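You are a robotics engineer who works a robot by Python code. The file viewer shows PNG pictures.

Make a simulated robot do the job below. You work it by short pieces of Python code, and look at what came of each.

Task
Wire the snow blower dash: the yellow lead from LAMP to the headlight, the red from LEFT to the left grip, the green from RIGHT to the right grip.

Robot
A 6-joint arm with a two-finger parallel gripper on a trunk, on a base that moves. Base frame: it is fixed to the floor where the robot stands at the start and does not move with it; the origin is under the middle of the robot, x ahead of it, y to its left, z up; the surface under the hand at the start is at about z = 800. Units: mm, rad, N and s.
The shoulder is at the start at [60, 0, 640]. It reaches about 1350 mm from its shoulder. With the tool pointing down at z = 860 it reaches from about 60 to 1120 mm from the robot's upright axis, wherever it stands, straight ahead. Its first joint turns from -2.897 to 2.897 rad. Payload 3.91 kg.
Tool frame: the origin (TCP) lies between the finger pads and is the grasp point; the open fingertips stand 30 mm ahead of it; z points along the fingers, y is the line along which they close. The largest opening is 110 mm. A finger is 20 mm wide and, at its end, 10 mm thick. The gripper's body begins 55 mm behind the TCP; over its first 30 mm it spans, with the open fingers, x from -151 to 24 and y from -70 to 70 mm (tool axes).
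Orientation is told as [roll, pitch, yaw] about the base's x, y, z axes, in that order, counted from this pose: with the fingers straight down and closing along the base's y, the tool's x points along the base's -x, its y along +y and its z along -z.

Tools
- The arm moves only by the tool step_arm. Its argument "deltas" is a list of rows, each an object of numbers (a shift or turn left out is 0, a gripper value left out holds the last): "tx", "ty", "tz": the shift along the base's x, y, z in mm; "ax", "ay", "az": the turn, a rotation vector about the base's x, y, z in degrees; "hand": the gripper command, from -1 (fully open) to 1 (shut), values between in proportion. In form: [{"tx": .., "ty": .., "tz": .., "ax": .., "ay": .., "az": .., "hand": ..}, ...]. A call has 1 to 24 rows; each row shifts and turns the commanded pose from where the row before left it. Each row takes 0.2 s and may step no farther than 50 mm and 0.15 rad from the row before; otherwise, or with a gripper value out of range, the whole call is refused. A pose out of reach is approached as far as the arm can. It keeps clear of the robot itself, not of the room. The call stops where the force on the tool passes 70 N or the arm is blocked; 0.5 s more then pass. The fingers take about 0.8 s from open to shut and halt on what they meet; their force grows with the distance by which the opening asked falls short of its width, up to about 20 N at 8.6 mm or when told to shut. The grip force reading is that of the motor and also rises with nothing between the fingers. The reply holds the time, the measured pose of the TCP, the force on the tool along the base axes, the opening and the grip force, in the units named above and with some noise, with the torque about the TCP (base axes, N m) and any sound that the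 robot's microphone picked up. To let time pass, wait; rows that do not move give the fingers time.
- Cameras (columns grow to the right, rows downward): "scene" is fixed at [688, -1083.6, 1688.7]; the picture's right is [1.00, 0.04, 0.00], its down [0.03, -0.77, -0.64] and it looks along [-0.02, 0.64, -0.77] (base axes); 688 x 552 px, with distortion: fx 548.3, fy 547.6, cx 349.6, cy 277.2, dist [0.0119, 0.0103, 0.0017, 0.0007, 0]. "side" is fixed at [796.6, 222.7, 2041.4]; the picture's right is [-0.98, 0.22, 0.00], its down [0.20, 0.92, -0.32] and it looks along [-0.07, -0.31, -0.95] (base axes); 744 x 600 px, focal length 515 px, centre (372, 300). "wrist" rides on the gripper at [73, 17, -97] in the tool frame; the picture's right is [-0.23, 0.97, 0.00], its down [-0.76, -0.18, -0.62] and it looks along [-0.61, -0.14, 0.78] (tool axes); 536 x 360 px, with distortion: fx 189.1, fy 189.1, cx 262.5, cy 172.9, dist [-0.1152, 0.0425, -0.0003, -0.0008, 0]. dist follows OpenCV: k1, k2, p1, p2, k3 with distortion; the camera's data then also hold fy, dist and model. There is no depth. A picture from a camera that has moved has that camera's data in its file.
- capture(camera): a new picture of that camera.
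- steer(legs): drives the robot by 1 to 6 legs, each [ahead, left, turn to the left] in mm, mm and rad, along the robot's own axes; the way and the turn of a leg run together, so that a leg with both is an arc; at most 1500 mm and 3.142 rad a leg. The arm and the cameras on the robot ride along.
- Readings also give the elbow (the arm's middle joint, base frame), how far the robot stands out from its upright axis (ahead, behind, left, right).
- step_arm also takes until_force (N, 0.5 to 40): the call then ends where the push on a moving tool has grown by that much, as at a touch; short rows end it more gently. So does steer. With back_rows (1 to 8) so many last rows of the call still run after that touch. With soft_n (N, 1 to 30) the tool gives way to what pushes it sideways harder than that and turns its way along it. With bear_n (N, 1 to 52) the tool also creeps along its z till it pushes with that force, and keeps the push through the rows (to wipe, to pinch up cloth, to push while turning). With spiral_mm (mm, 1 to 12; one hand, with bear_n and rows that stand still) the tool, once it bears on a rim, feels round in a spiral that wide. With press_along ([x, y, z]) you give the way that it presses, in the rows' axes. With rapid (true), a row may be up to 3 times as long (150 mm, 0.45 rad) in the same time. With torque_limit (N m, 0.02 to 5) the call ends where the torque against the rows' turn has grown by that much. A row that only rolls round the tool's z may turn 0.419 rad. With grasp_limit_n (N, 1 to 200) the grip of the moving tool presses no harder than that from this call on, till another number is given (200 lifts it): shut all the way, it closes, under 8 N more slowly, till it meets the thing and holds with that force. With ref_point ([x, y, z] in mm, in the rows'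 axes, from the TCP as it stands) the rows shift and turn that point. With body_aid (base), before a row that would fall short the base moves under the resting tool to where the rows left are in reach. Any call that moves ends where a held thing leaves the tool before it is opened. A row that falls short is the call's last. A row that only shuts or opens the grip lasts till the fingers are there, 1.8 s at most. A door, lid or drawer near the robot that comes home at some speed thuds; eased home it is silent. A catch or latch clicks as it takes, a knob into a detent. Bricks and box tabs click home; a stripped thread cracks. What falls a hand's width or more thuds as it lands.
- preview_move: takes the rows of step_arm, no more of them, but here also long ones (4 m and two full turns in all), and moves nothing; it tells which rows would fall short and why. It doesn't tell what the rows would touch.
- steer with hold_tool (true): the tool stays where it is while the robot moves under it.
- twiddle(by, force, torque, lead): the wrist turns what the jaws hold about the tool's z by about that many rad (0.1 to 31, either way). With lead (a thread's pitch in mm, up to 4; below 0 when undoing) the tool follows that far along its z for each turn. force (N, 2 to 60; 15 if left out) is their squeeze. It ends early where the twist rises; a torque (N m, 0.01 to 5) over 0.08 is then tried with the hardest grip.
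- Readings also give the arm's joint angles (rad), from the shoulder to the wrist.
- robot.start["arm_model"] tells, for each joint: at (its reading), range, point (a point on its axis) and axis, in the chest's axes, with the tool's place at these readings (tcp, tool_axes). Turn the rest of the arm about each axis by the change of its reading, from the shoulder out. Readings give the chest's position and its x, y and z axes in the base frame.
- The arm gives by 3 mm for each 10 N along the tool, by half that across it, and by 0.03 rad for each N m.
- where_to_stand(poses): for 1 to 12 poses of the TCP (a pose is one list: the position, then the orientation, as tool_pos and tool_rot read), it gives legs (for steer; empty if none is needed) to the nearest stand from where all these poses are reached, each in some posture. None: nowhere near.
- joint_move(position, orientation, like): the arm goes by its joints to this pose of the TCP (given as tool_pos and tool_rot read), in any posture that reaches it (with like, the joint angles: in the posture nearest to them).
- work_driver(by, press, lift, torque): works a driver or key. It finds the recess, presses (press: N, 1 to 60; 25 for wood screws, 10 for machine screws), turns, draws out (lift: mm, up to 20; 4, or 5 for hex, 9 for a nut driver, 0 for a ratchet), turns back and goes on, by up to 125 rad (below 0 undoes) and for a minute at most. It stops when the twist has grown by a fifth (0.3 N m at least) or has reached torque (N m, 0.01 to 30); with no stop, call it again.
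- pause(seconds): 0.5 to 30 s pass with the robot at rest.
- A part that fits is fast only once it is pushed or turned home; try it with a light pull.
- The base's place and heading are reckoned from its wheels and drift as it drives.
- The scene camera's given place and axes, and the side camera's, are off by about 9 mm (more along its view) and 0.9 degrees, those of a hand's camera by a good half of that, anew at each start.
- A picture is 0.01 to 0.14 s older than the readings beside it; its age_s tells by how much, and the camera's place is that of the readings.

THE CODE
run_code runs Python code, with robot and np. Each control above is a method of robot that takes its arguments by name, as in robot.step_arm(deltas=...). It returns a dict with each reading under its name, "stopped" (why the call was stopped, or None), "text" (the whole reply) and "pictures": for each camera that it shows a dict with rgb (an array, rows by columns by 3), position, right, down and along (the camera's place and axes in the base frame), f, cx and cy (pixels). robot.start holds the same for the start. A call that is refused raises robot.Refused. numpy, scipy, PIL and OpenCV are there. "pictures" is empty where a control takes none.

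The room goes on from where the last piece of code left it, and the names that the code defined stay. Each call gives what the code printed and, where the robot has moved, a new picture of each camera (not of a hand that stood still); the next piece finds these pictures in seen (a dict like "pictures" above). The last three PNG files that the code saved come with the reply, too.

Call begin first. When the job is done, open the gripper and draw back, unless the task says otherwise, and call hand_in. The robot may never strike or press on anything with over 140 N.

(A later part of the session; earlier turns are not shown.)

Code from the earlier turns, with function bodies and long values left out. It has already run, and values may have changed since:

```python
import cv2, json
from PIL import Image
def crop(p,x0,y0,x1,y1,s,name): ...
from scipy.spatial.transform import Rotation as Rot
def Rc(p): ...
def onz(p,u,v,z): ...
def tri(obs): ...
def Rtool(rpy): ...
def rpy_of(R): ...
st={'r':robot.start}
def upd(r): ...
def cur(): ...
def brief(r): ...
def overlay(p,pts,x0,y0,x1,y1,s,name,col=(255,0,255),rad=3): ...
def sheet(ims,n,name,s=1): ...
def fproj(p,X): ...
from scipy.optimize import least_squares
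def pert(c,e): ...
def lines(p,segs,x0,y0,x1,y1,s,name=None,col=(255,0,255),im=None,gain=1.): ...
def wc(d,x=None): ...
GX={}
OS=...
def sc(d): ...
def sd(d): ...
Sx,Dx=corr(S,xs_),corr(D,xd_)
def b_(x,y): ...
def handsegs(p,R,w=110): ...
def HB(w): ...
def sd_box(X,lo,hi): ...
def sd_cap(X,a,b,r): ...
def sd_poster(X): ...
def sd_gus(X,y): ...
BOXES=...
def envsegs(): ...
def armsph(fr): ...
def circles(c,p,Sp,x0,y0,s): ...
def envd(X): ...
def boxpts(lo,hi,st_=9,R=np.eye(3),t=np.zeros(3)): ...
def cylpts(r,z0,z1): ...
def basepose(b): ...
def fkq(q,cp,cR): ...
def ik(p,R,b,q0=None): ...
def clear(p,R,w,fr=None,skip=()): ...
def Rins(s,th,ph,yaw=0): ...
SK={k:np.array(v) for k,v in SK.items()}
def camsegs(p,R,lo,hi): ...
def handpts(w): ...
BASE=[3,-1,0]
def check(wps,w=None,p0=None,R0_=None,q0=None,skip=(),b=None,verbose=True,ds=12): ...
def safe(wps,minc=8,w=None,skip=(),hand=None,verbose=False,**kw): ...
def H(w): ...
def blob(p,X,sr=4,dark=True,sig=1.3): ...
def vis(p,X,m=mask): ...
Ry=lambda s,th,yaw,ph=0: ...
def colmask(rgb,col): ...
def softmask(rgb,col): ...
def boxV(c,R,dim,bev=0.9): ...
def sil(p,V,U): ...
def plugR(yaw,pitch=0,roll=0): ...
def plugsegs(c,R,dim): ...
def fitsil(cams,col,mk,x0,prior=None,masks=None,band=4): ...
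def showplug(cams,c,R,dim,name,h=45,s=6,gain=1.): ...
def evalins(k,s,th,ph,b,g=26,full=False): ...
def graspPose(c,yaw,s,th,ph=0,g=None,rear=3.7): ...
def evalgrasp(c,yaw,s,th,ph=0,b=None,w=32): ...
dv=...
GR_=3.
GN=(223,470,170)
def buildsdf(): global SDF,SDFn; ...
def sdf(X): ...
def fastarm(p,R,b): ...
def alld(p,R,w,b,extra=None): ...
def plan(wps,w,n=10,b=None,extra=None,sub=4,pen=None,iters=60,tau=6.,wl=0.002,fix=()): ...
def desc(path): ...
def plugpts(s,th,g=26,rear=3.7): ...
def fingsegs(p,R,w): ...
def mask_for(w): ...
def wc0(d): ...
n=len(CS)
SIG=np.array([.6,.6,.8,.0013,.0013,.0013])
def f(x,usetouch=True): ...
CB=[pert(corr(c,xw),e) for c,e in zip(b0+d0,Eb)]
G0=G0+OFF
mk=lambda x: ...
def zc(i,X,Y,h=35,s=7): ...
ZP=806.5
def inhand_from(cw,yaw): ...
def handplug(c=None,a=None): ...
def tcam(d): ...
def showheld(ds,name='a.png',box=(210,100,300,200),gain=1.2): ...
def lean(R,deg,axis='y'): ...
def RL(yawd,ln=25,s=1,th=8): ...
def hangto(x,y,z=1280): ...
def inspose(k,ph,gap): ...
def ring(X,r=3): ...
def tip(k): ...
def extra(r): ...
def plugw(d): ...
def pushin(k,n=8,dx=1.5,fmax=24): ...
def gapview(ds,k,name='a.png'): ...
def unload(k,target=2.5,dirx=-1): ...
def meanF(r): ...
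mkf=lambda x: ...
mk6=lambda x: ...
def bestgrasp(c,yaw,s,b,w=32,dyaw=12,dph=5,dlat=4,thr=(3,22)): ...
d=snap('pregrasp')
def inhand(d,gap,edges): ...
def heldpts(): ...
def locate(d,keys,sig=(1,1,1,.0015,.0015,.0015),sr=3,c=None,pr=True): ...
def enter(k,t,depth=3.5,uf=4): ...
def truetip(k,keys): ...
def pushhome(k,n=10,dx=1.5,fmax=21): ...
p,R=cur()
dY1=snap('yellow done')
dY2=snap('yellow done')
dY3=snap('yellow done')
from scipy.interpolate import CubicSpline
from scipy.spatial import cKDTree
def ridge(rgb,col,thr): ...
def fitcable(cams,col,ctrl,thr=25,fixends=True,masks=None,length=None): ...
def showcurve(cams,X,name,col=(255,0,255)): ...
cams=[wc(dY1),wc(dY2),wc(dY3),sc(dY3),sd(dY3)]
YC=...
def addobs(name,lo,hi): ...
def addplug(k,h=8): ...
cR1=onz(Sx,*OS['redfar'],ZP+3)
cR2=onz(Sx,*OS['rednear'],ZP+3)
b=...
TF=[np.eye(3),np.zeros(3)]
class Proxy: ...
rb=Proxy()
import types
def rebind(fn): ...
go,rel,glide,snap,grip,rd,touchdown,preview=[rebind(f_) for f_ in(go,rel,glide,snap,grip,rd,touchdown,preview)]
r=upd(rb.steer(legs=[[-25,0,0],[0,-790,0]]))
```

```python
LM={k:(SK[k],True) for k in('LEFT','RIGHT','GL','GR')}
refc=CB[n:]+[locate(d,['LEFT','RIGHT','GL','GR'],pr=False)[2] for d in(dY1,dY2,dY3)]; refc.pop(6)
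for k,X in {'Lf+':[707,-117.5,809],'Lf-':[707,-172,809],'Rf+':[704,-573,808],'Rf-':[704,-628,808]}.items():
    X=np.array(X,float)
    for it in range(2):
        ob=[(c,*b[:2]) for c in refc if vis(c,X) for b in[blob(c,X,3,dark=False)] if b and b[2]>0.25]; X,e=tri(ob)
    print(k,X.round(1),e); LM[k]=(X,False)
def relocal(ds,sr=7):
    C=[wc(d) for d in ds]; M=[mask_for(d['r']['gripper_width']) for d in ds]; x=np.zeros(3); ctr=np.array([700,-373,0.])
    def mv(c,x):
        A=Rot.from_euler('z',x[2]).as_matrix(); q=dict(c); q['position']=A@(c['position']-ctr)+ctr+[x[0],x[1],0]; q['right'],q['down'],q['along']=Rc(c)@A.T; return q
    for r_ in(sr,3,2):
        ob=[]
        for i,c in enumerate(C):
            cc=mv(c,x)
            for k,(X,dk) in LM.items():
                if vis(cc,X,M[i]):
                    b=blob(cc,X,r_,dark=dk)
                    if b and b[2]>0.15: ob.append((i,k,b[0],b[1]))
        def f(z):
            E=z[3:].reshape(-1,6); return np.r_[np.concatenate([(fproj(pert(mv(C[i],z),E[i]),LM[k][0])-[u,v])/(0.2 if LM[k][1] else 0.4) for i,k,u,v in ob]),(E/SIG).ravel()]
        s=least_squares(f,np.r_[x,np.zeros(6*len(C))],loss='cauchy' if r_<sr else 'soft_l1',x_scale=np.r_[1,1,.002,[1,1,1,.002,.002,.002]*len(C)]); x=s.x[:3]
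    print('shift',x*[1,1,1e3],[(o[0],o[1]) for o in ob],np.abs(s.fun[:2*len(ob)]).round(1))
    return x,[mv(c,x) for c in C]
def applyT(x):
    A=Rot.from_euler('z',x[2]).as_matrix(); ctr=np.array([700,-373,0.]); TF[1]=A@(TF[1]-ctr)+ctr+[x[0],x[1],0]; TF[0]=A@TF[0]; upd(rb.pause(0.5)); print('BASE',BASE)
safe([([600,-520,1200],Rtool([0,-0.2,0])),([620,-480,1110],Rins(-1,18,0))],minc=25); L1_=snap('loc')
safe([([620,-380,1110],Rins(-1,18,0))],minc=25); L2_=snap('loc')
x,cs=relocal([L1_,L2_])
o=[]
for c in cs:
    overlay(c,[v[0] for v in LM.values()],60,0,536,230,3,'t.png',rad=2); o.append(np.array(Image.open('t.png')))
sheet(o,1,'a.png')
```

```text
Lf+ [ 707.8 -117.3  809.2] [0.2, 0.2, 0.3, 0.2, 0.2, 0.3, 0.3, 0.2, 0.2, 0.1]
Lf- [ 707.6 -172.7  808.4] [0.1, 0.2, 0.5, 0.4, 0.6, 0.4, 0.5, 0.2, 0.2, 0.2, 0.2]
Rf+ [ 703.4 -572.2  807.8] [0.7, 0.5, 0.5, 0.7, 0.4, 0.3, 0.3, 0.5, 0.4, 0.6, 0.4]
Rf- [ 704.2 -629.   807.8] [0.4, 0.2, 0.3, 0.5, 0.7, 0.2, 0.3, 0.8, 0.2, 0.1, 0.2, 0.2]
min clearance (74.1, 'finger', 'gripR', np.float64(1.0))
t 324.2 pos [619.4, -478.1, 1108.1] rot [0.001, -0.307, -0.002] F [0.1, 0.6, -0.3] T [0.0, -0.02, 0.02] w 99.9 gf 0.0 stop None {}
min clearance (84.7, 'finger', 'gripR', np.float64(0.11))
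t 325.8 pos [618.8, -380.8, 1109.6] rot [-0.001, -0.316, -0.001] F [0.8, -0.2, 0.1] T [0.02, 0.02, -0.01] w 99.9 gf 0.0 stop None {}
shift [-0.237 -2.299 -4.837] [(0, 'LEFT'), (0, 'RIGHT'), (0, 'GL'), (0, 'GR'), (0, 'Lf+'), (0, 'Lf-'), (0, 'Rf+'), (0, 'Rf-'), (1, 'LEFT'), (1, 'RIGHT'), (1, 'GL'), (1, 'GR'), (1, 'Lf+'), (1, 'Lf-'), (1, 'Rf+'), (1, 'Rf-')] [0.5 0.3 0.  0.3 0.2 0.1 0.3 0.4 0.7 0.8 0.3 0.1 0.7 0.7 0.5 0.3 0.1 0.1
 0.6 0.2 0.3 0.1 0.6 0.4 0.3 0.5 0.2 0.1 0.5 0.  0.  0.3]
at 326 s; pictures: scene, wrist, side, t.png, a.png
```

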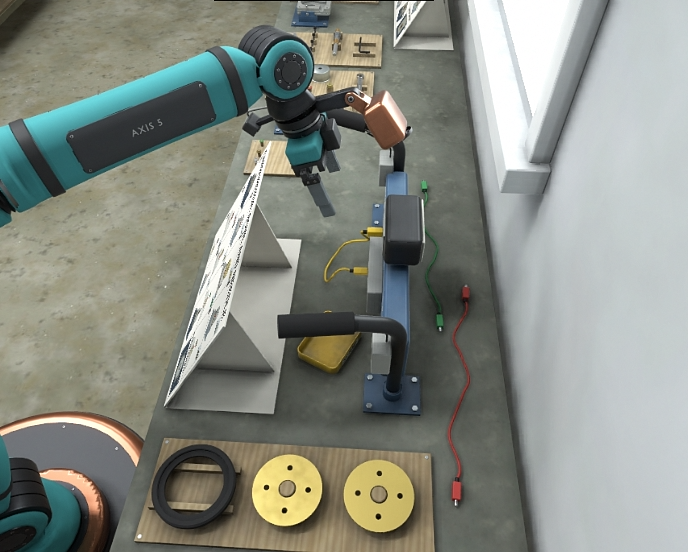

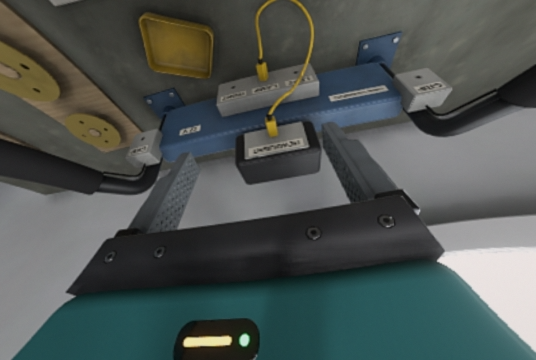

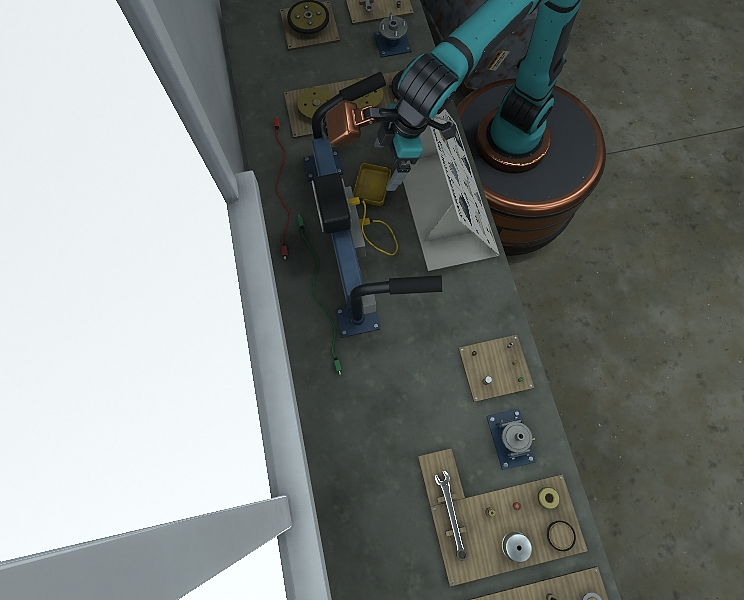

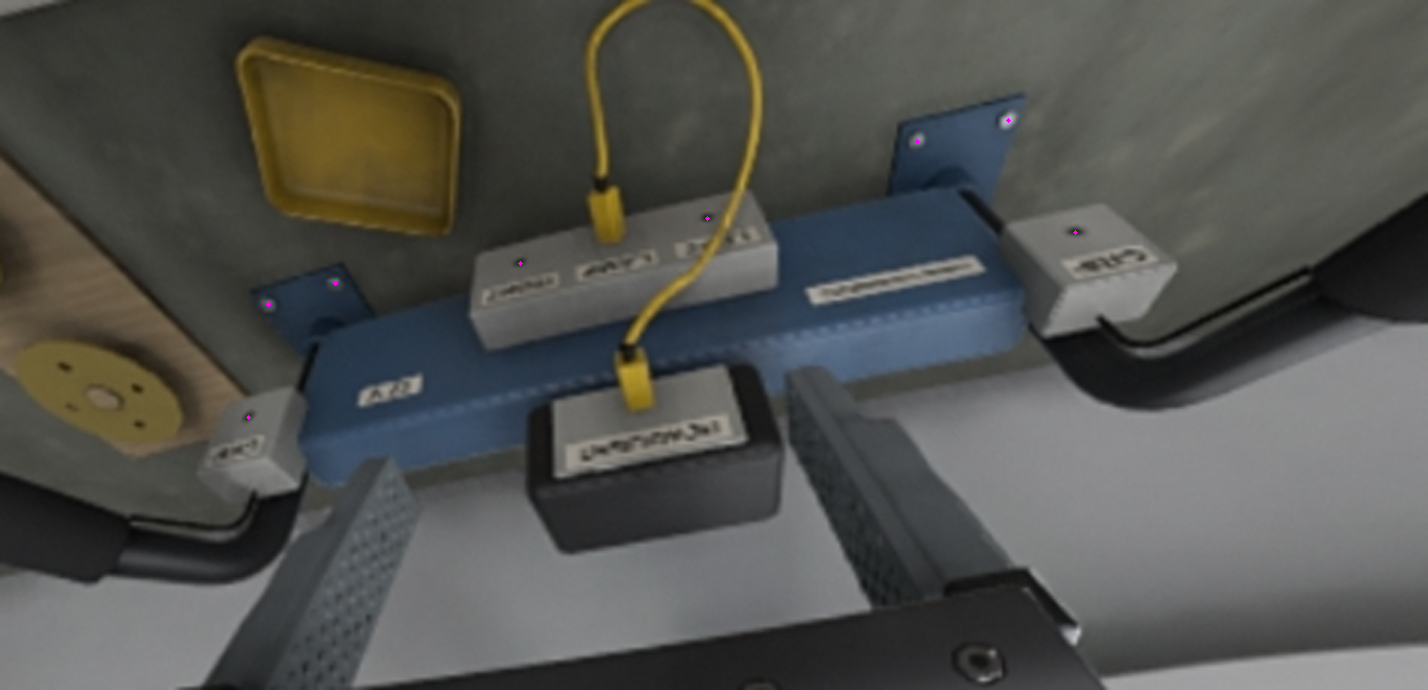

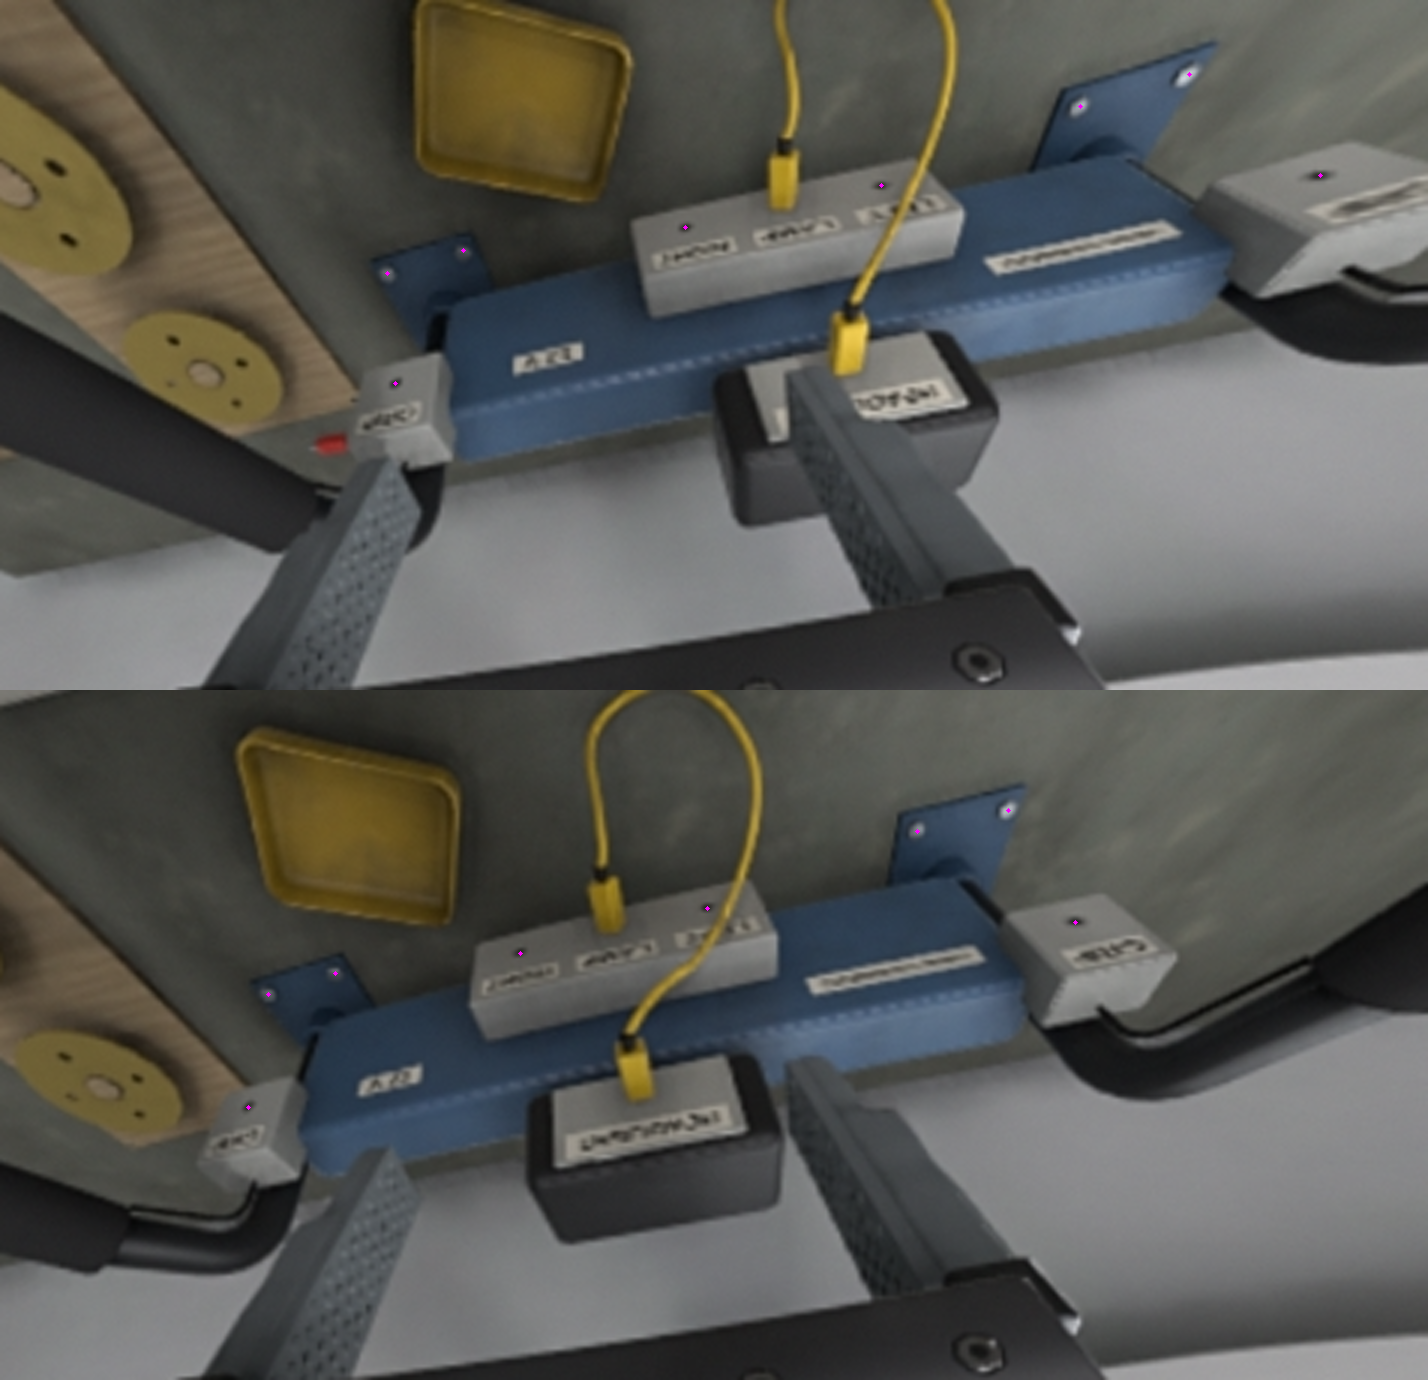

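```python
applyT(x)
for by in(60,110):
    out=[(evalins('LEFT',1,th,ph,[3,by,0],g=26.7)[0],th,ph) for th in(2,4,6,8) for ph in(-21,-23,-25)]; out.sort(key=lambda o:-o[0][0]); print(by,out[:3])
    out=[(evalins('RIGHT',1,th,ph,[3,by,0],g=26.7)[0],th,ph) for th in(4,7,10,13) for ph in(12,16,20,24)]; out.sort(key=lambda o:-o[0][0]); print(by,out[:3])
cR=np.array([847.5,-767,ZP]); yR=-np.pi/2
pg,Rg=graspPose(cR,yR,1,4.5)
grip(32)
safe([([620,-450,1200],Rtool([0,-0.1,0])),([760,-760,1180],Rg),(pg+[0,0,250],Rg),(pg+[0,0,60],Rg)],minc=20,verbose=True)
d=snap('red'); c=wc(d)
x,e=fitsil([c],'r',mkf,[*cR[:2],yR],masks=[mask_for(32)]); print(x,np.degrees(x[2]),e)
p,R=cur(); lines(c,plugsegs(*mkf(x))+fingsegs(p,R,32),180,50,340,200,6,'a.png',gain=1.2);
```

```text
BASE [-20.58718357226952, -776.7195667757162, 0.01416259917060329]
60 [((15.4, 'cam', 'head'), 4, -23), ((14.3, 'cam', 'head'), 2, -23), ((13.6, 'copper', 'gus1'), 6, -23)]
60 [((20.5, 'body', 'plugHEAD'), 4, 20), ((18.1, 'arm', 'poster'), 7, 20), ((16.0, 'arm', 'poster'), 4, 24)]
110 [((15.4, 'cam', 'head'), 4, -23), ((14.3, 'cam', 'head'), 2, -23), ((13.6, 'copper', 'gus1'), 6, -23)]
110 [((16.7, 'arm', 'poster'), 4, 20), ((14.9, 'body', 'plugHEAD'), 4, 16), ((14.8, 'body', 'plugHEAD'), 7, 16)]
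t 328.3 pos [618.83, -382.31, 1109.2] rot [-0.001, -0.314, -0.0058] F [0.3, 0.9, 0.8] T [0.04, -0.01, 0.03] w 31.5 gf 0.0 stop None {}
leg 0 [ 620. -450. 1200.] (109.0, 'finger', 'head', np.float64(0.1)) q [-0.51  0.15  0.    1.17 -0.05  1.74  0.51]
leg 1 [ 760. -760. 1180.] (101.6, 'finger', 'gripR', np.float64(0.55)) q [-0.03  0.28  0.    1.03 -0.08  1.84 -1.55]
leg 2 [ 848. -761. 1082.] (65.9, 'body', 'wall', np.float64(1.0)) q [-0.02  0.41  0.    1.03 -0.08  1.71 -1.54]
leg 3 [ 848. -761.  892.] (18.3, 'finger', 'board', np.float64(1.0)) q [-0.02  0.39  0.    1.4  -0.08  1.35 -1.52]
leg 0 [ 620. -450. 1200.] (109.0, 'finger', 'head', np.float64(0.1)) q [-0.51  0.15  0.    1.17 -0.05  1.74  0.51]
leg 1 [ 760. -760. 1180.] (101.6, 'finger', 'gripR', np.float64(0.55)) q [-0.03  0.28  0.    1.03 -0.08  1.84 -1.55]
leg 2 [ 848. -761. 1082.] (65.9, 'body', 'wall', np.float64(1.0)) q [-0.02  0.41  0.    1.03 -0.08  1.71 -1.54]
leg 3 [ 848. -761.  892.] (18.3, 'finger', 'board', np.float64(1.0)) q [-0.02  0.39  0.    1.4  -0.08  1.35 -1.52]
Traceback (most recent call last):
  File "code73", line 9, in <module>
    safe([([620,-450,1200],Rtool([0,-0.1,0])),([760,-760,1180],Rg),(pg+[0,0,250],Rg),(pg+[0,0,60],Rg)],minc=20,verbose=True)
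    ~~~~^^^^^^^^^^^^^^^^^^^^^^^^^^^^^^^^^^^^^^^^^^^^^^^^^^^^^^^^^^^^^^^^^^^^^^^^^^^^^^^^^^^^^^^^^^^^^^^^^^^^^^^^^^^^^^^^^^^^
  File "code25", line 5, in safe
    check(wps,w=w,skip=skip); raise RuntimeError(f'too tight {c}')
                              ^^^^^^^^^^^^^^^^^^^^^^^^^^^^^^^^^^^^
RuntimeError: too tight (18.3, 'finger', 'board', np.float64(1.0))
at 328 s; pictures: scene, wrist, side
```

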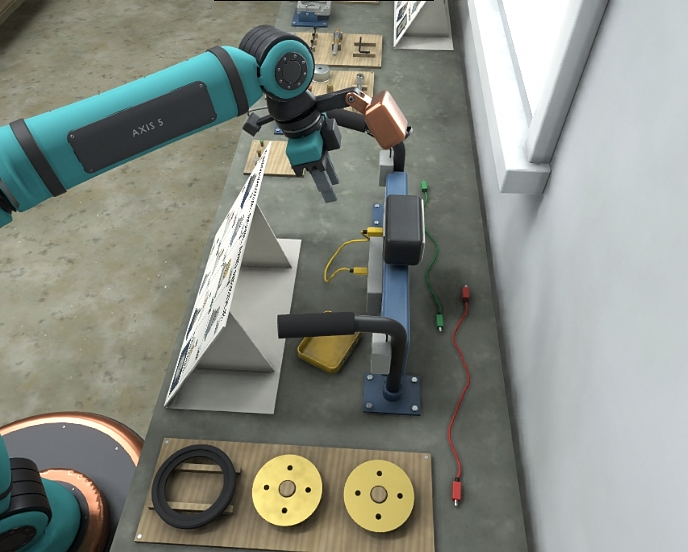

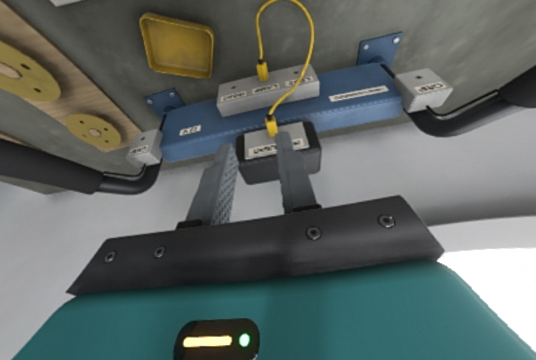

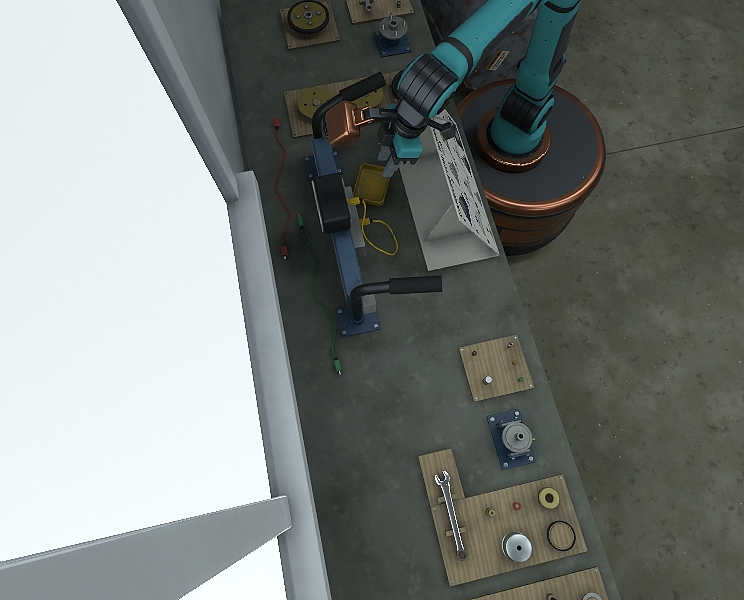

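```python
safe([([620,-450,1200],Rtool([0,-0.1,0])),([760,-760,1180],Rg),(pg+[0,0,250],Rg),(pg+[0,0,50],Rg)],minc=10)
d=snap('red'); c=wc(d)
x,e=fitsil([c],'r',mkf,[*cR[:2],yR],masks=[mask_for(32)]); print(x,np.degrees(x[2]),e)
p,R=cur(); lines(c,plugsegs(*mkf(x))+fingsegs(p,R,32),180,50,340,200,6,'a.png',gain=1.2);
```

```text
min clearance (15.1, 'finger', 'board', np.float64(1.0))
t 336.5 pos [849.69, -763.43, 882.6] rot [-0.002, 0.08, 1.5692] F [0.0, -0.6, 0.3] T [0.02, 0.02, -0.03] w 31.5 gf 0.1 stop None {}
[ 846.319 -767.257   -1.676] -96.04540748716809 0.09305026980748222
at 337 s; pictures: scene, wrist, side, a.png
```

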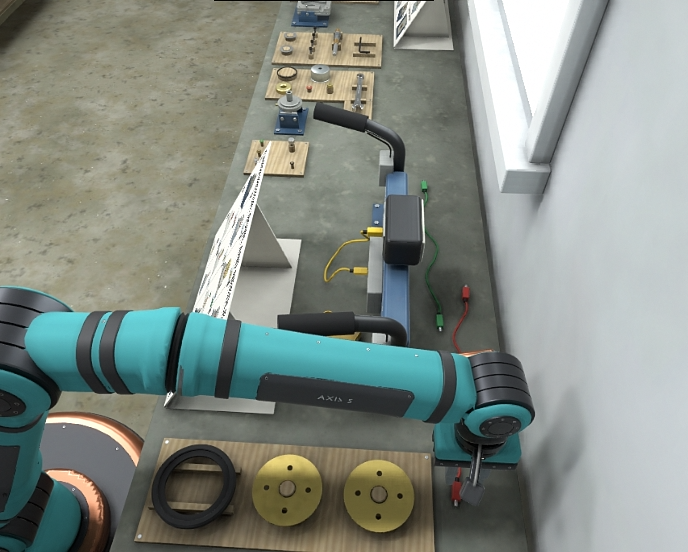

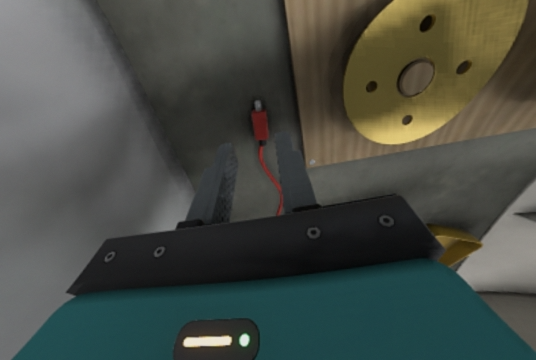

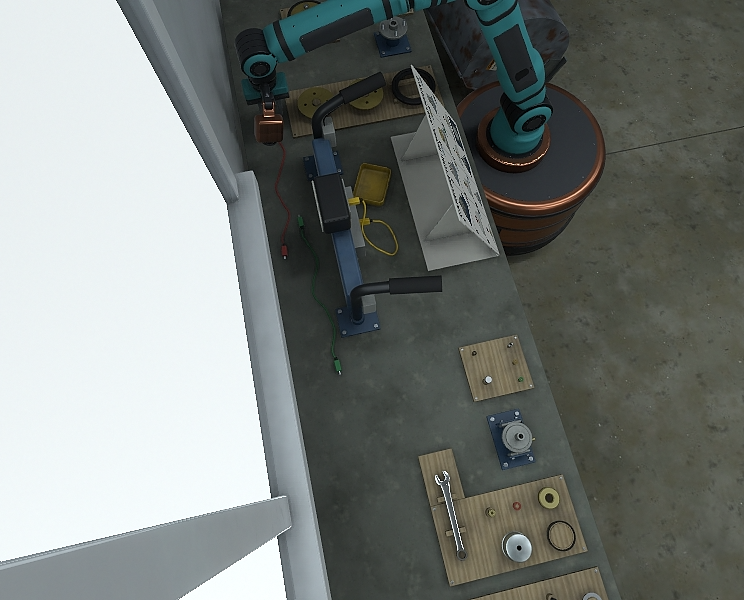

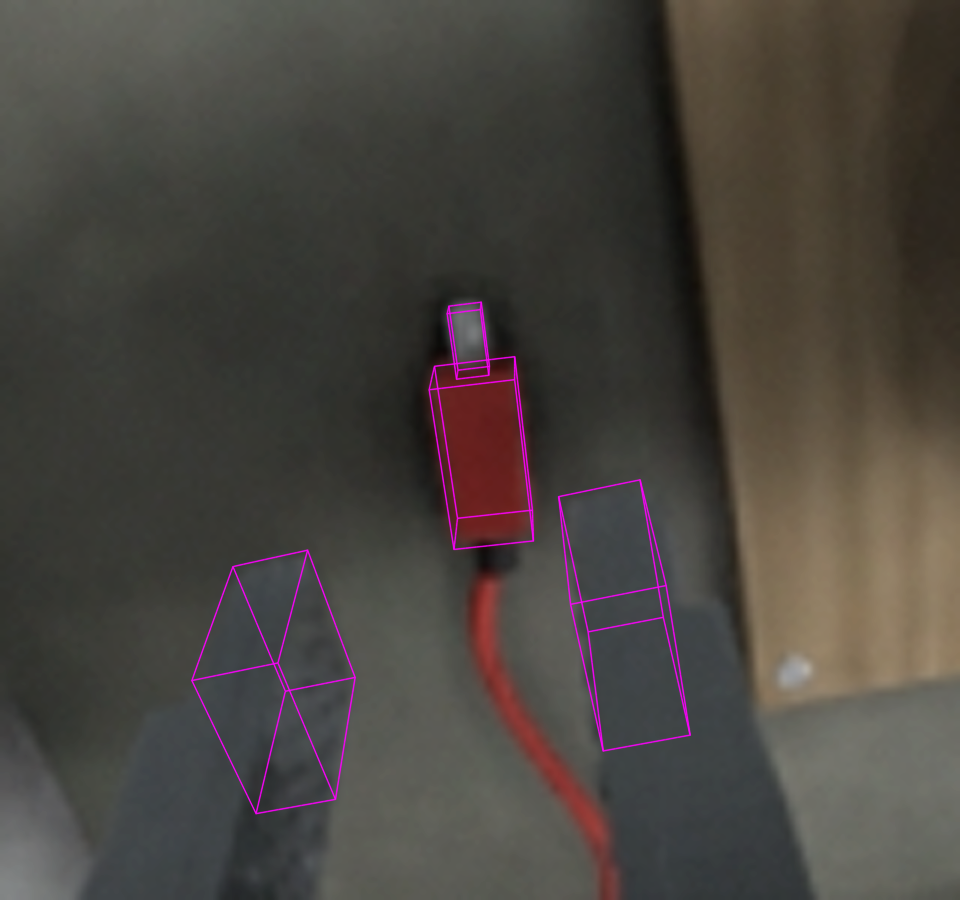

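```python
cR=np.r_[x[:2],ZP]; yR=x[2]
pg,Rg=graspPose(cR,yR,1,4.5,rear=4.5)
safe([(pg+[0,0,18],Rg)],minc=8,skip=[('finger','table')],step=15)
d=snap('red',cams=('wrist',)); c=wc(d)
x,e=fitsil([c],'r',mkf,[*cR[:2],yR],masks=[mask_for(32)]); print(x,np.degrees(x[2]),e)
print(check([(pg,Rg)],skip=[('finger','table')]))
cR=np.r_[x[:2],ZP]; pg,Rg=graspPose(cR,yR,1,4.5,rear=4.5)
F=touchdown(pg,Rg)
dT2=snap('touch',cams=('wrist',),wait=False)
rel(dz=0.3*max(F[2],0)+1.0,still=2)
r=grip(0,n=7); extra(r)
dG=snap('held'); dG['s']=1; c=wc(dG); p,R=cur()
lines(c,fingsegs(p,R,12.5),200,90,310,200,8,'a.png',gain=2);
```

```text
min clearance (8.7, 'finger', 'board', np.float64(1.0))
t 338.1 pos [846.21, -758.71, 849.1] rot [0.002, 0.079, 1.4662] F [0.8, -0.3, -1.0] T [0.01, -0.01, 0.01] w 31.5 gf 0.0 stop None {}
[ 846.613 -766.384   -1.698] -97.31295388267206 0.1644871713658243
leg 0 [ 847. -761.  832.] (8.1, 'finger', 'board', np.float64(0.5)) q [-0.02  0.41  0.    1.48 -0.08  1.26 -1.4 ]
(8.1, 'finger', 'board', np.float64(0.5))
touch True F [-0.35 -0.35  0.9 ] tip z 800.26 [ 847.11 -759.32  831.  ]
t 343.3 pos [847.11, -758.92, 831.4] rot [0.001, 0.082, 1.4682] F [0.1, 0.2, 0.1] T [-0.03, 0.03, -0.02] w 32.0 gf 0.0 stop None {}
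t 345.0 pos [846.81, -758.82, 831.7] rot [0.002, 0.082, 1.4682] F [-0.1, -0.2, -0.4] T [0.01, -0.01, 0.0] w 12.3 gf 20.3 stop None {}
  >> ['mean force: [0.12, 0.2, -0.09]']
at 346 s; pictures: scene, wrist, side, a.png
```

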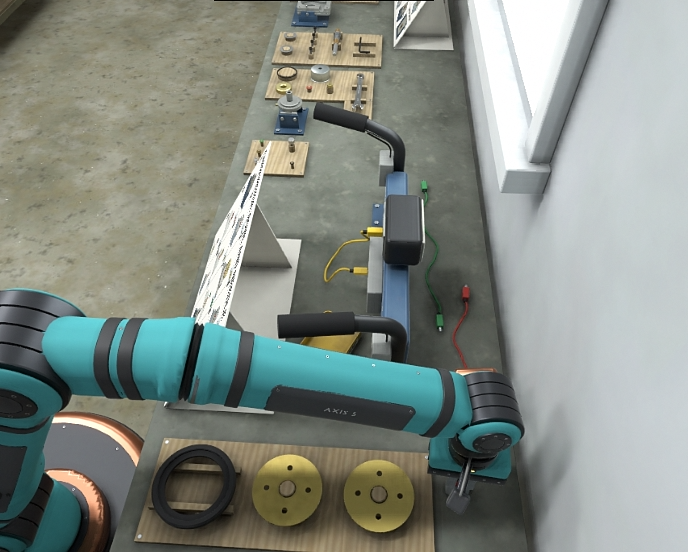

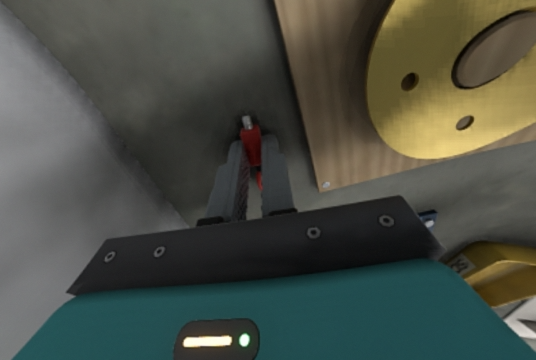

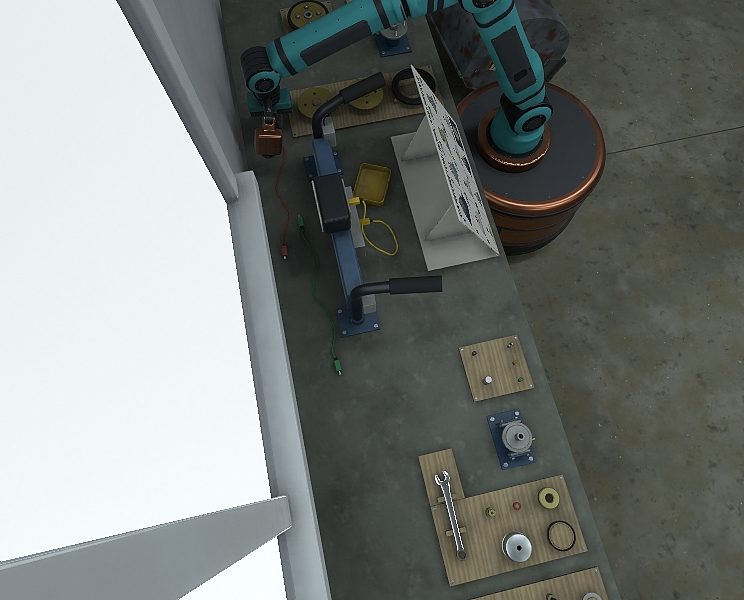

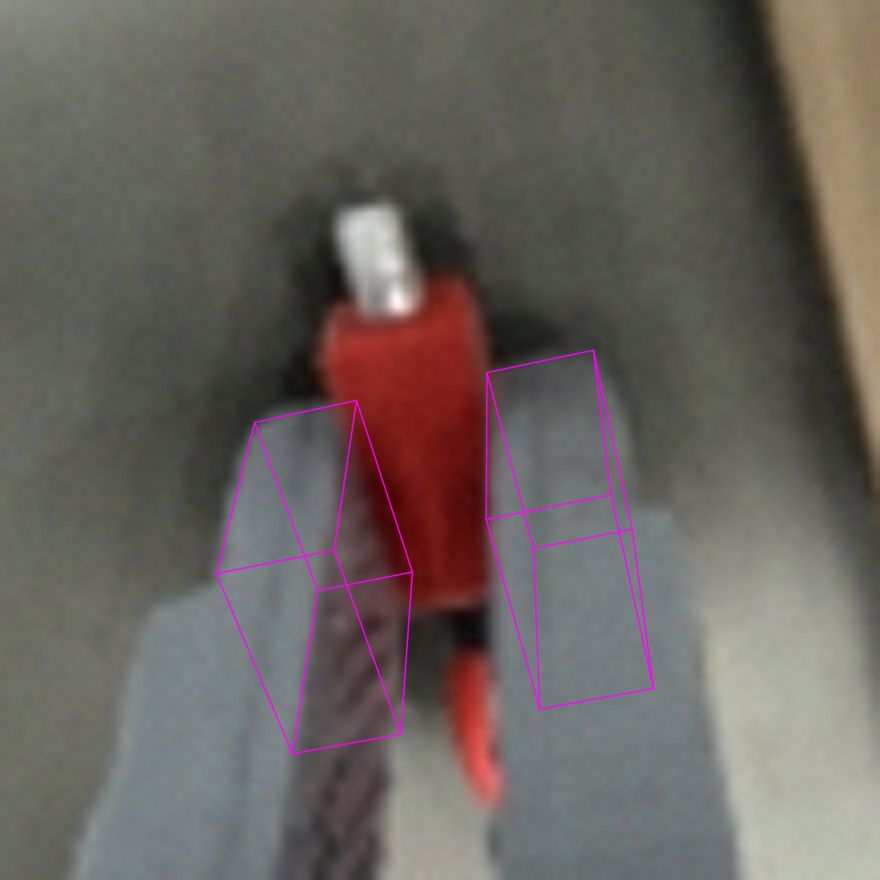

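```python
HC,HA=inhand(dG,0.9,[(200+450/8-.44,90+604/8-.44,-13.25+.6)]); print(HC,HA,np.degrees(np.arcsin(HA[2])))
p,R=cur(); RR=lambda yawd,ln: lean(Rins(1,4.5,0,np.radians(yawd)),ln)
wps=[(p+[0,0,40],R),([865,-700,1000],RR(-90,5)),([875,-590,1160],RR(-90,30)),([870,-530,1270],RR(-90,45)),([860,-530,1330],RR(-90,55))]
safe(wps,minc=7,skip=[('finger','table')],step=18,astep=0.06,verbose=True)
upd(rb.pause(2)); d1=snap('hang'); showheld([dG,d1],gain=1.8); crop(d1['scene'],340,100,640,400,3,'b.png')
```

```text
edge at y -1.2 along 7.5
[ 5.416  0.    25.7  ] [0.997 0.    0.082] 4.698263274531253
leg 0 [ 847. -759.  872.] (18.4, 'finger', 'board', np.float64(0.25)) q [-0.03  0.4   0.    1.43 -0.08  1.33 -1.41]
leg 1 [ 865. -700. 1000.] (25.1, 'finger', 'board', np.float64(0.08)) q [-0.1   0.39  0.    1.21 -0.09  1.47 -1.45]
leg 2 [ 875. -590. 1160.] (54.2, 'body', 'wall', np.float64(0.06)) q [-0.25  0.33  0.    1.05 -0.22  1.28 -1.27]
leg 3 [ 870. -530. 1270.] (64.3, 'copper', 'frame', np.float64(0.82)) q [-0.35  0.34  0.    0.89 -0.35  1.21 -1.17]
leg 4 [ 860. -530. 1330.] (68.7, 'copper', 'frame', np.float64(0.17)) q [-0.36  0.3   0.    0.87 -0.43  1.1  -1.13]
min clearance (18.4, 'finger', 'board', np.float64(0.25))
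t 355.7 pos [858.72, -528.57, 1329.6] rot [-0.96, 0.044, 1.5072] F [0.1, 0.5, -0.9] T [0.01, 0.01, -0.02] w 12.2 gf 20.0 stop None {}
at 360 s; pictures: scene, wrist, side, a.png, b.png
```

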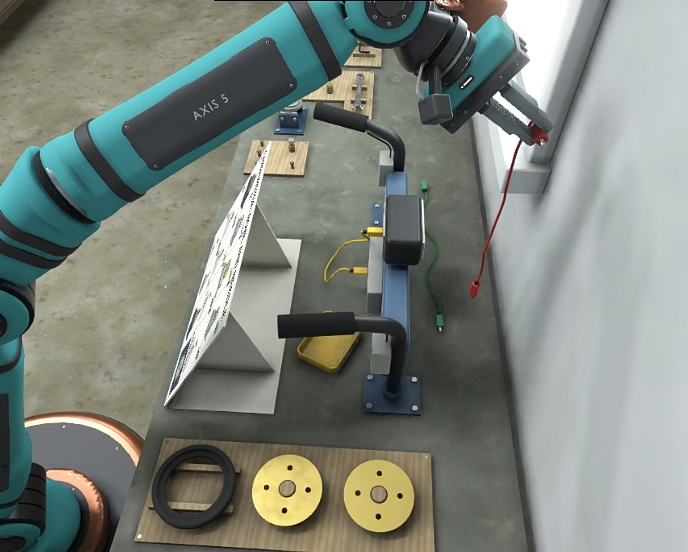

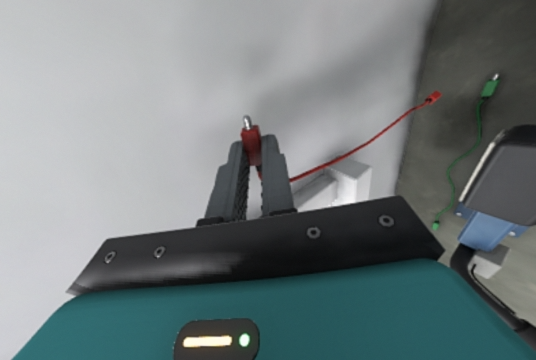

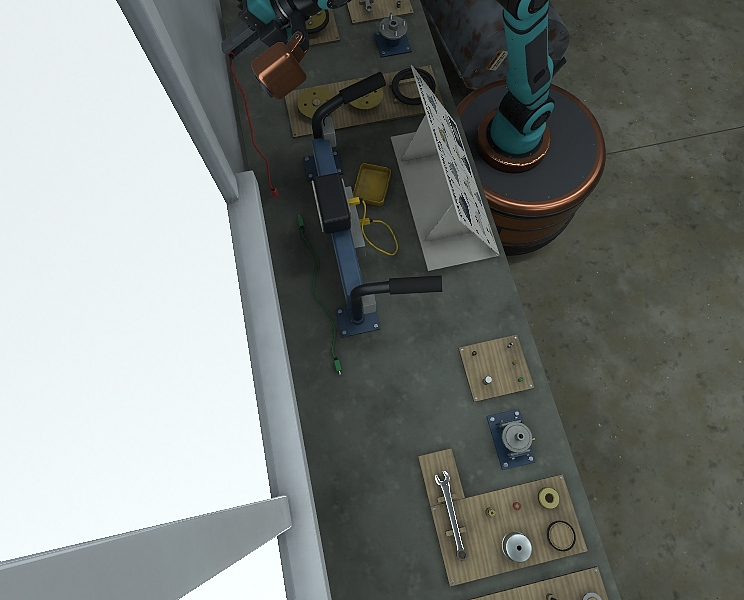

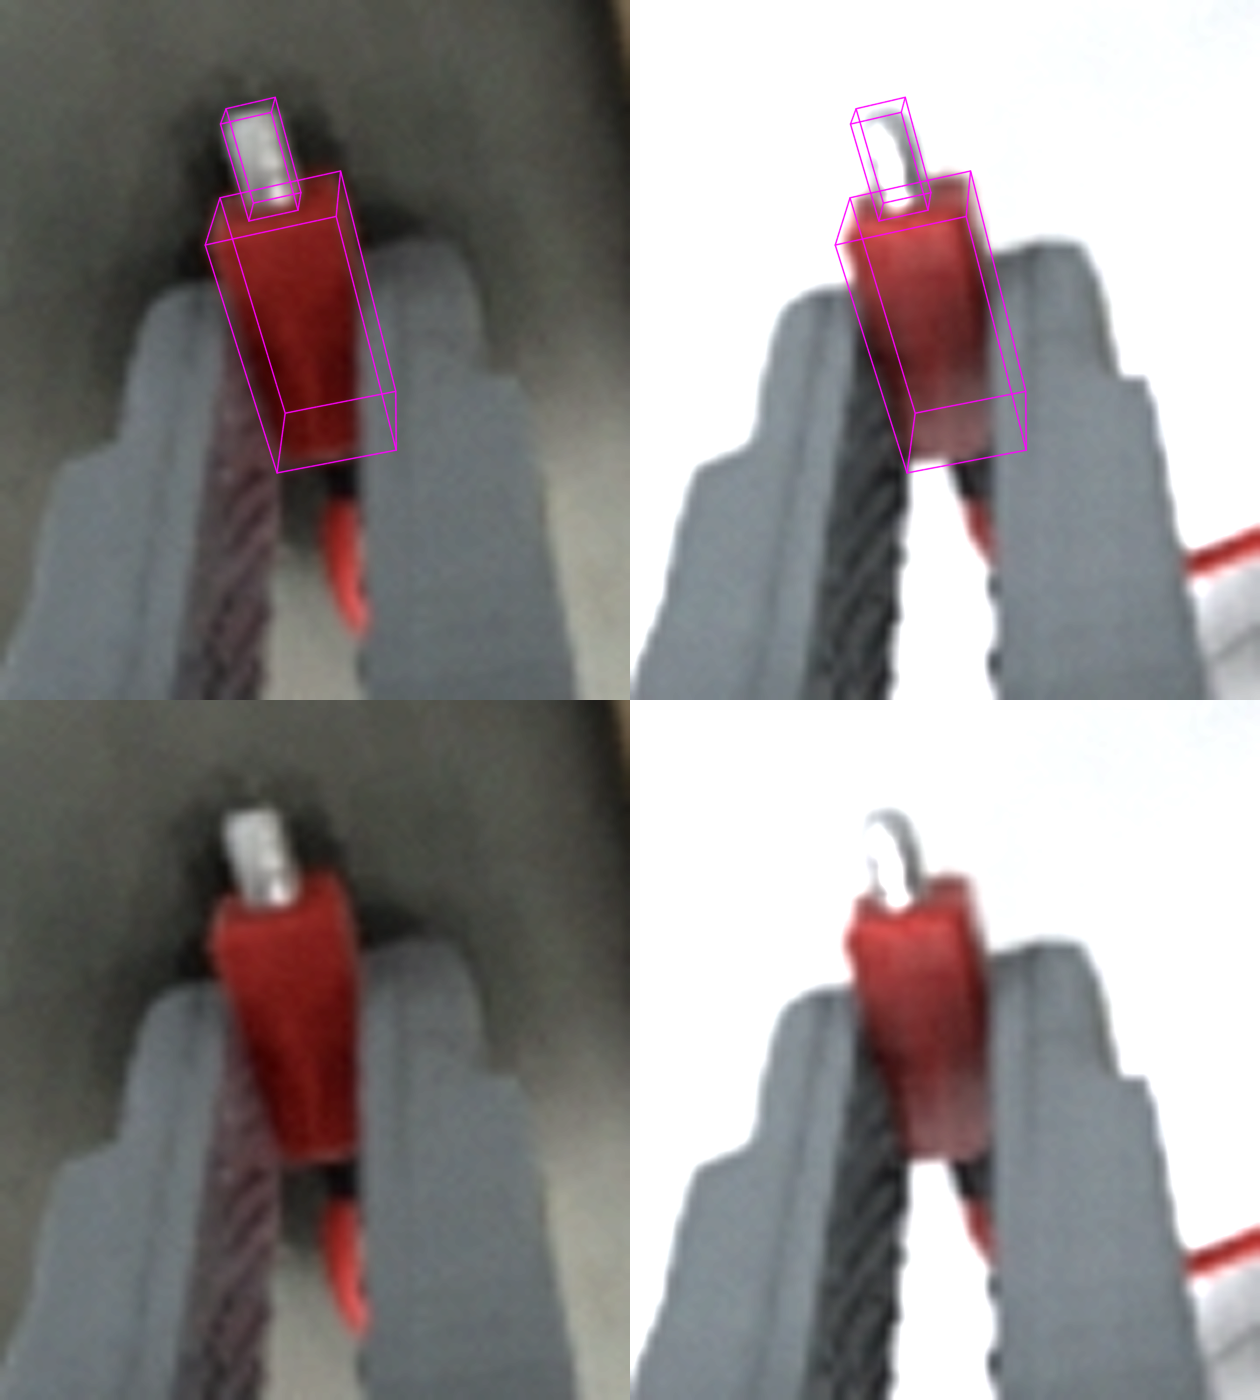

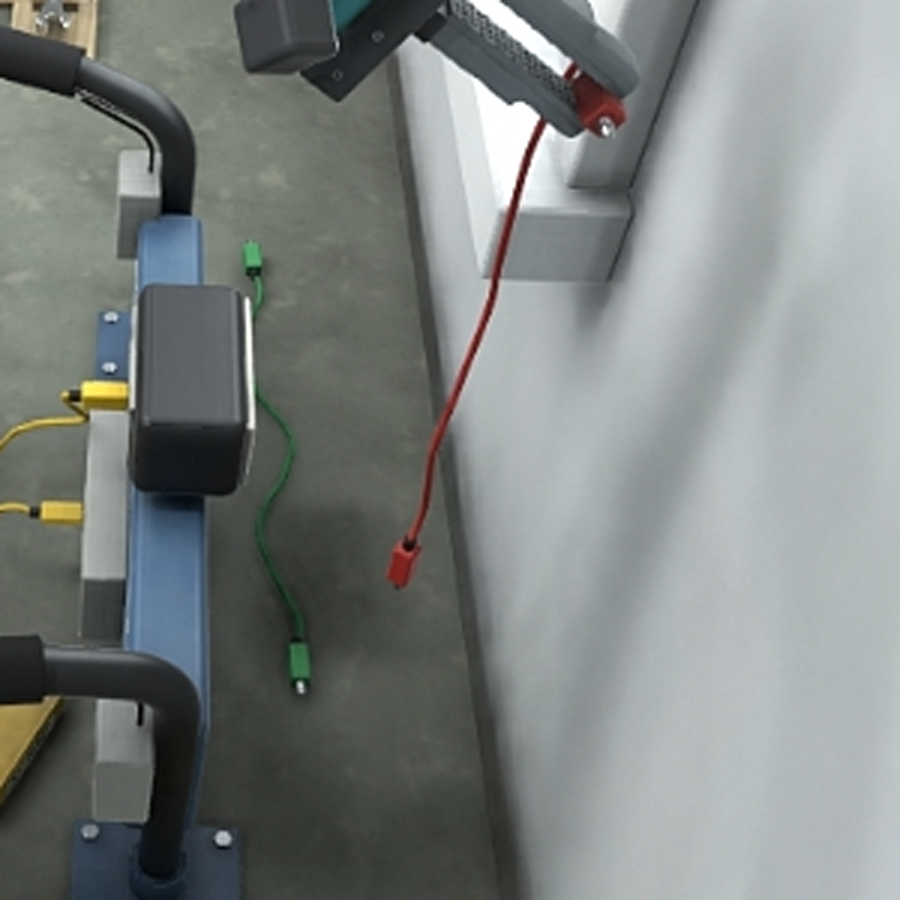

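```python
wps=[([840,-540,1450],RR(-90,65)),([810,-560,1545],RR(-90,70)),([620,-770,1555],RR(-90,60))]
preview(wps); safe(wps,step=20,astep=0.06,verbose=True); upd(rb.pause(2))
b=np.array(BASE); tgt=np.array([-8,100.]); dv=Rot.from_euler('z',-b[2]).as_matrix()[:2,:2]@(np.array([-20,100.])-b[:2]); print(dv)
r=upd(rb.steer(legs=[[float(dv[0]),float(dv[1]),0.0]])); extra(r); print(BASE); upd(rb.pause(3)); brief(st['r'])
```

```text
would fall short: row 2 (row 2: the arm is stretched; short by 33.0 mm and 0.035 rad; another posture of the arm reaches the last pose; with body_aid the robot looks for a place from which the rows are in reach)
leg 0 [ 840. -540. 1450.] (82.3, 'finger', 'wall', np.float64(0.09)) q [-0.37  0.36  0.    0.59 -0.47  1.15 -1.19]
leg 1 [ 810. -560. 1545.] (-999, 'ik', '[-0.37  0.45  0.    0.29 -0.45  1.27 -1.28]', np.float64(0.78)) q [-0.36  0.51  0.    0.12 -0.44  1.34 -1.33]
leg 2 [ 620. -770. 1555.] (-999, 'ik', '[-0.35  0.52  0.    0.1  -0.43  1.37 -1.34]', np.float64(0.04)) q [-0.04  0.03  0.    0.75 -0.13  1.33 -1.51]
leg 0 [ 840. -540. 1450.] (82.3, 'finger', 'wall', np.float64(0.09)) q [-0.37  0.36  0.    0.59 -0.47  1.15 -1.19]
leg 1 [ 810. -560. 1545.] (-999, 'ik', '[-0.37  0.45  0.    0.29 -0.45  1.27 -1.28]', np.float64(0.78)) q [-0.36  0.51  0.    0.12 -0.44  1.34 -1.33]
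leg 2 [ 620. -770. 1555.] (-999, 'ik', '[-0.35  0.52  0.    0.1  -0.43  1.37 -1.34]', np.float64(0.04)) q [-0.04  0.03  0.    0.75 -0.13  1.33 -1.51]
Traceback (most recent call last):
  File "code77", line 3, in <module>
    preview(wps); safe(wps,step=20,astep=0.06,verbose=True); upd(rb.pause(2))
                  ~~~~^^^^^^^^^^^^^^^^^^^^^^^^^^^^^^^^^^^^^
  File "code25", line 5, in safe
    check(wps,w=w,skip=skip); raise RuntimeError(f'too tight {c}')
                              ^^^^^^^^^^^^^^^^^^^^^^^^^^^^^^^^^^^^
RuntimeError: too tight (-999, 'ik', '[-0.35  0.52  0.    0.1  -0.43  1.37 -1.34]', np.float64(0.04))
at 360 s; pictures: scene, wrist, side
```

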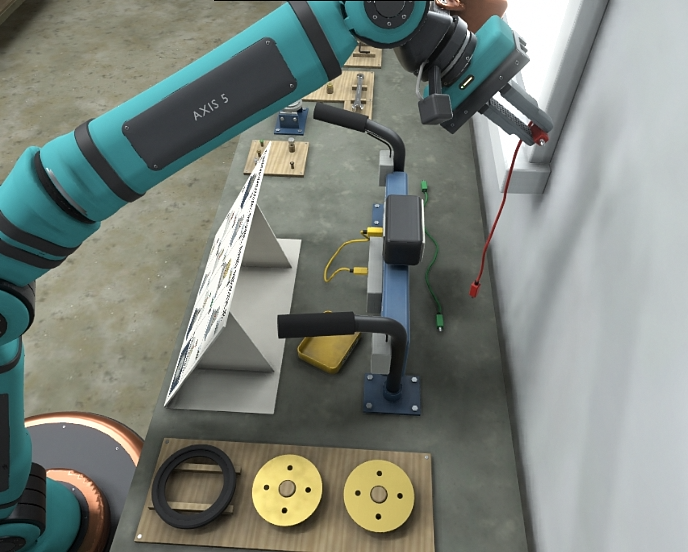

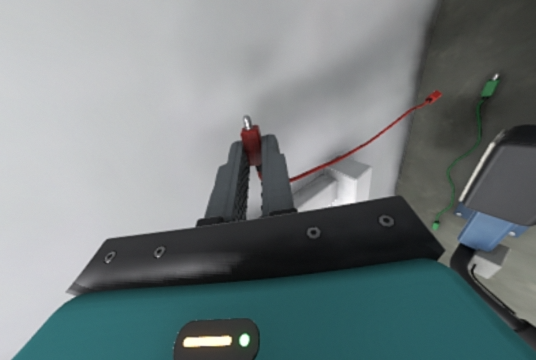

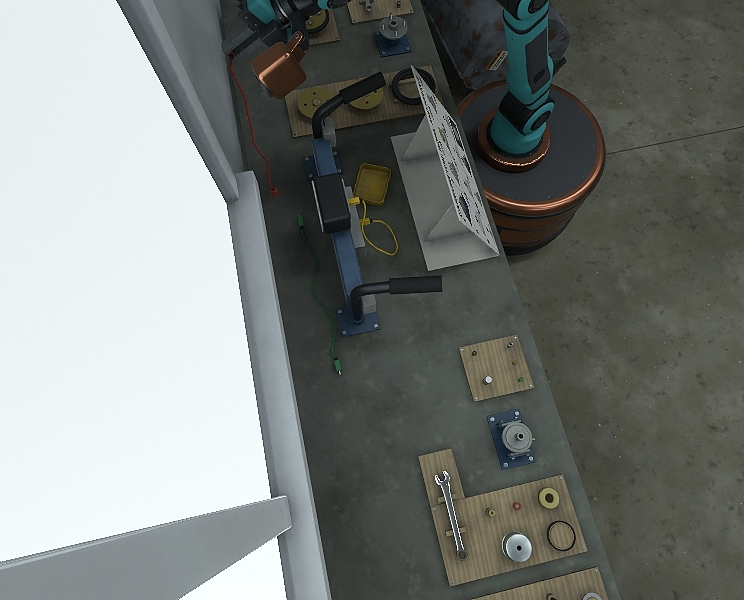

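```python
wps=[([835,-800,1400],RR(-90,60)),([620,-800,1460],RR(-90,60)),([600,-780,1555],RR(-90,60))]
preview(wps); safe(wps,step=20,astep=0.06,verbose=True); upd(rb.pause(2))
b=np.array(BASE); dv=Rot.from_euler('z',-b[2]).as_matrix()[:2,:2]@(np.array([-20,100.])-b[:2]); print(dv)
r=upd(rb.steer(legs=[[float(dv[0]),float(dv[1]),0.0]])); extra(r); print(BASE); upd(rb.pause(3)); brief(st['r'])
```

```text
every row is in reach
leg 0 [ 835. -800. 1400.] (81.6, 'finger', 'wall', np.float64(0.04)) q [ 0.03  0.19  0.    0.92 -0.08  0.99 -1.53]
leg 1 [ 620. -800. 1460.] (115.1, 'finger', 'wall', np.float64(0.05)) q [ 0.03 -0.13  0.    1.15 -0.07  1.08 -1.55]
leg 2 [ 600. -780. 1555.] (205.7, 'arm', 'gus2', np.float64(0.11)) q [-0.02 -0.01  0.    0.79 -0.11  1.32 -1.53]
min clearance (81.6, 'finger', 'wall', np.float64(0.04))
t 368.9 pos [598.79, -782.02, 1555.4] rot [-1.049, 0.034, 1.5012] F [0.7, -0.4, 0.3] T [0.02, 0.01, 0.04] w 12.2 gf 20.6 stop None {}
[ 13.003 876.623]
[-22.416187665740843, 106.19961114717046, 0.02216259917060329]
t 379.4 pos [599.52, 111.19, 1555.3] rot [-1.048, 0.039, 1.5172] F [0.7, 0.5, -0.5] T [-0.04, 0.05, -0.01] w 12.2 gf 20.1 stop None {}
at 380 s; pictures: scene, wrist, side
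```

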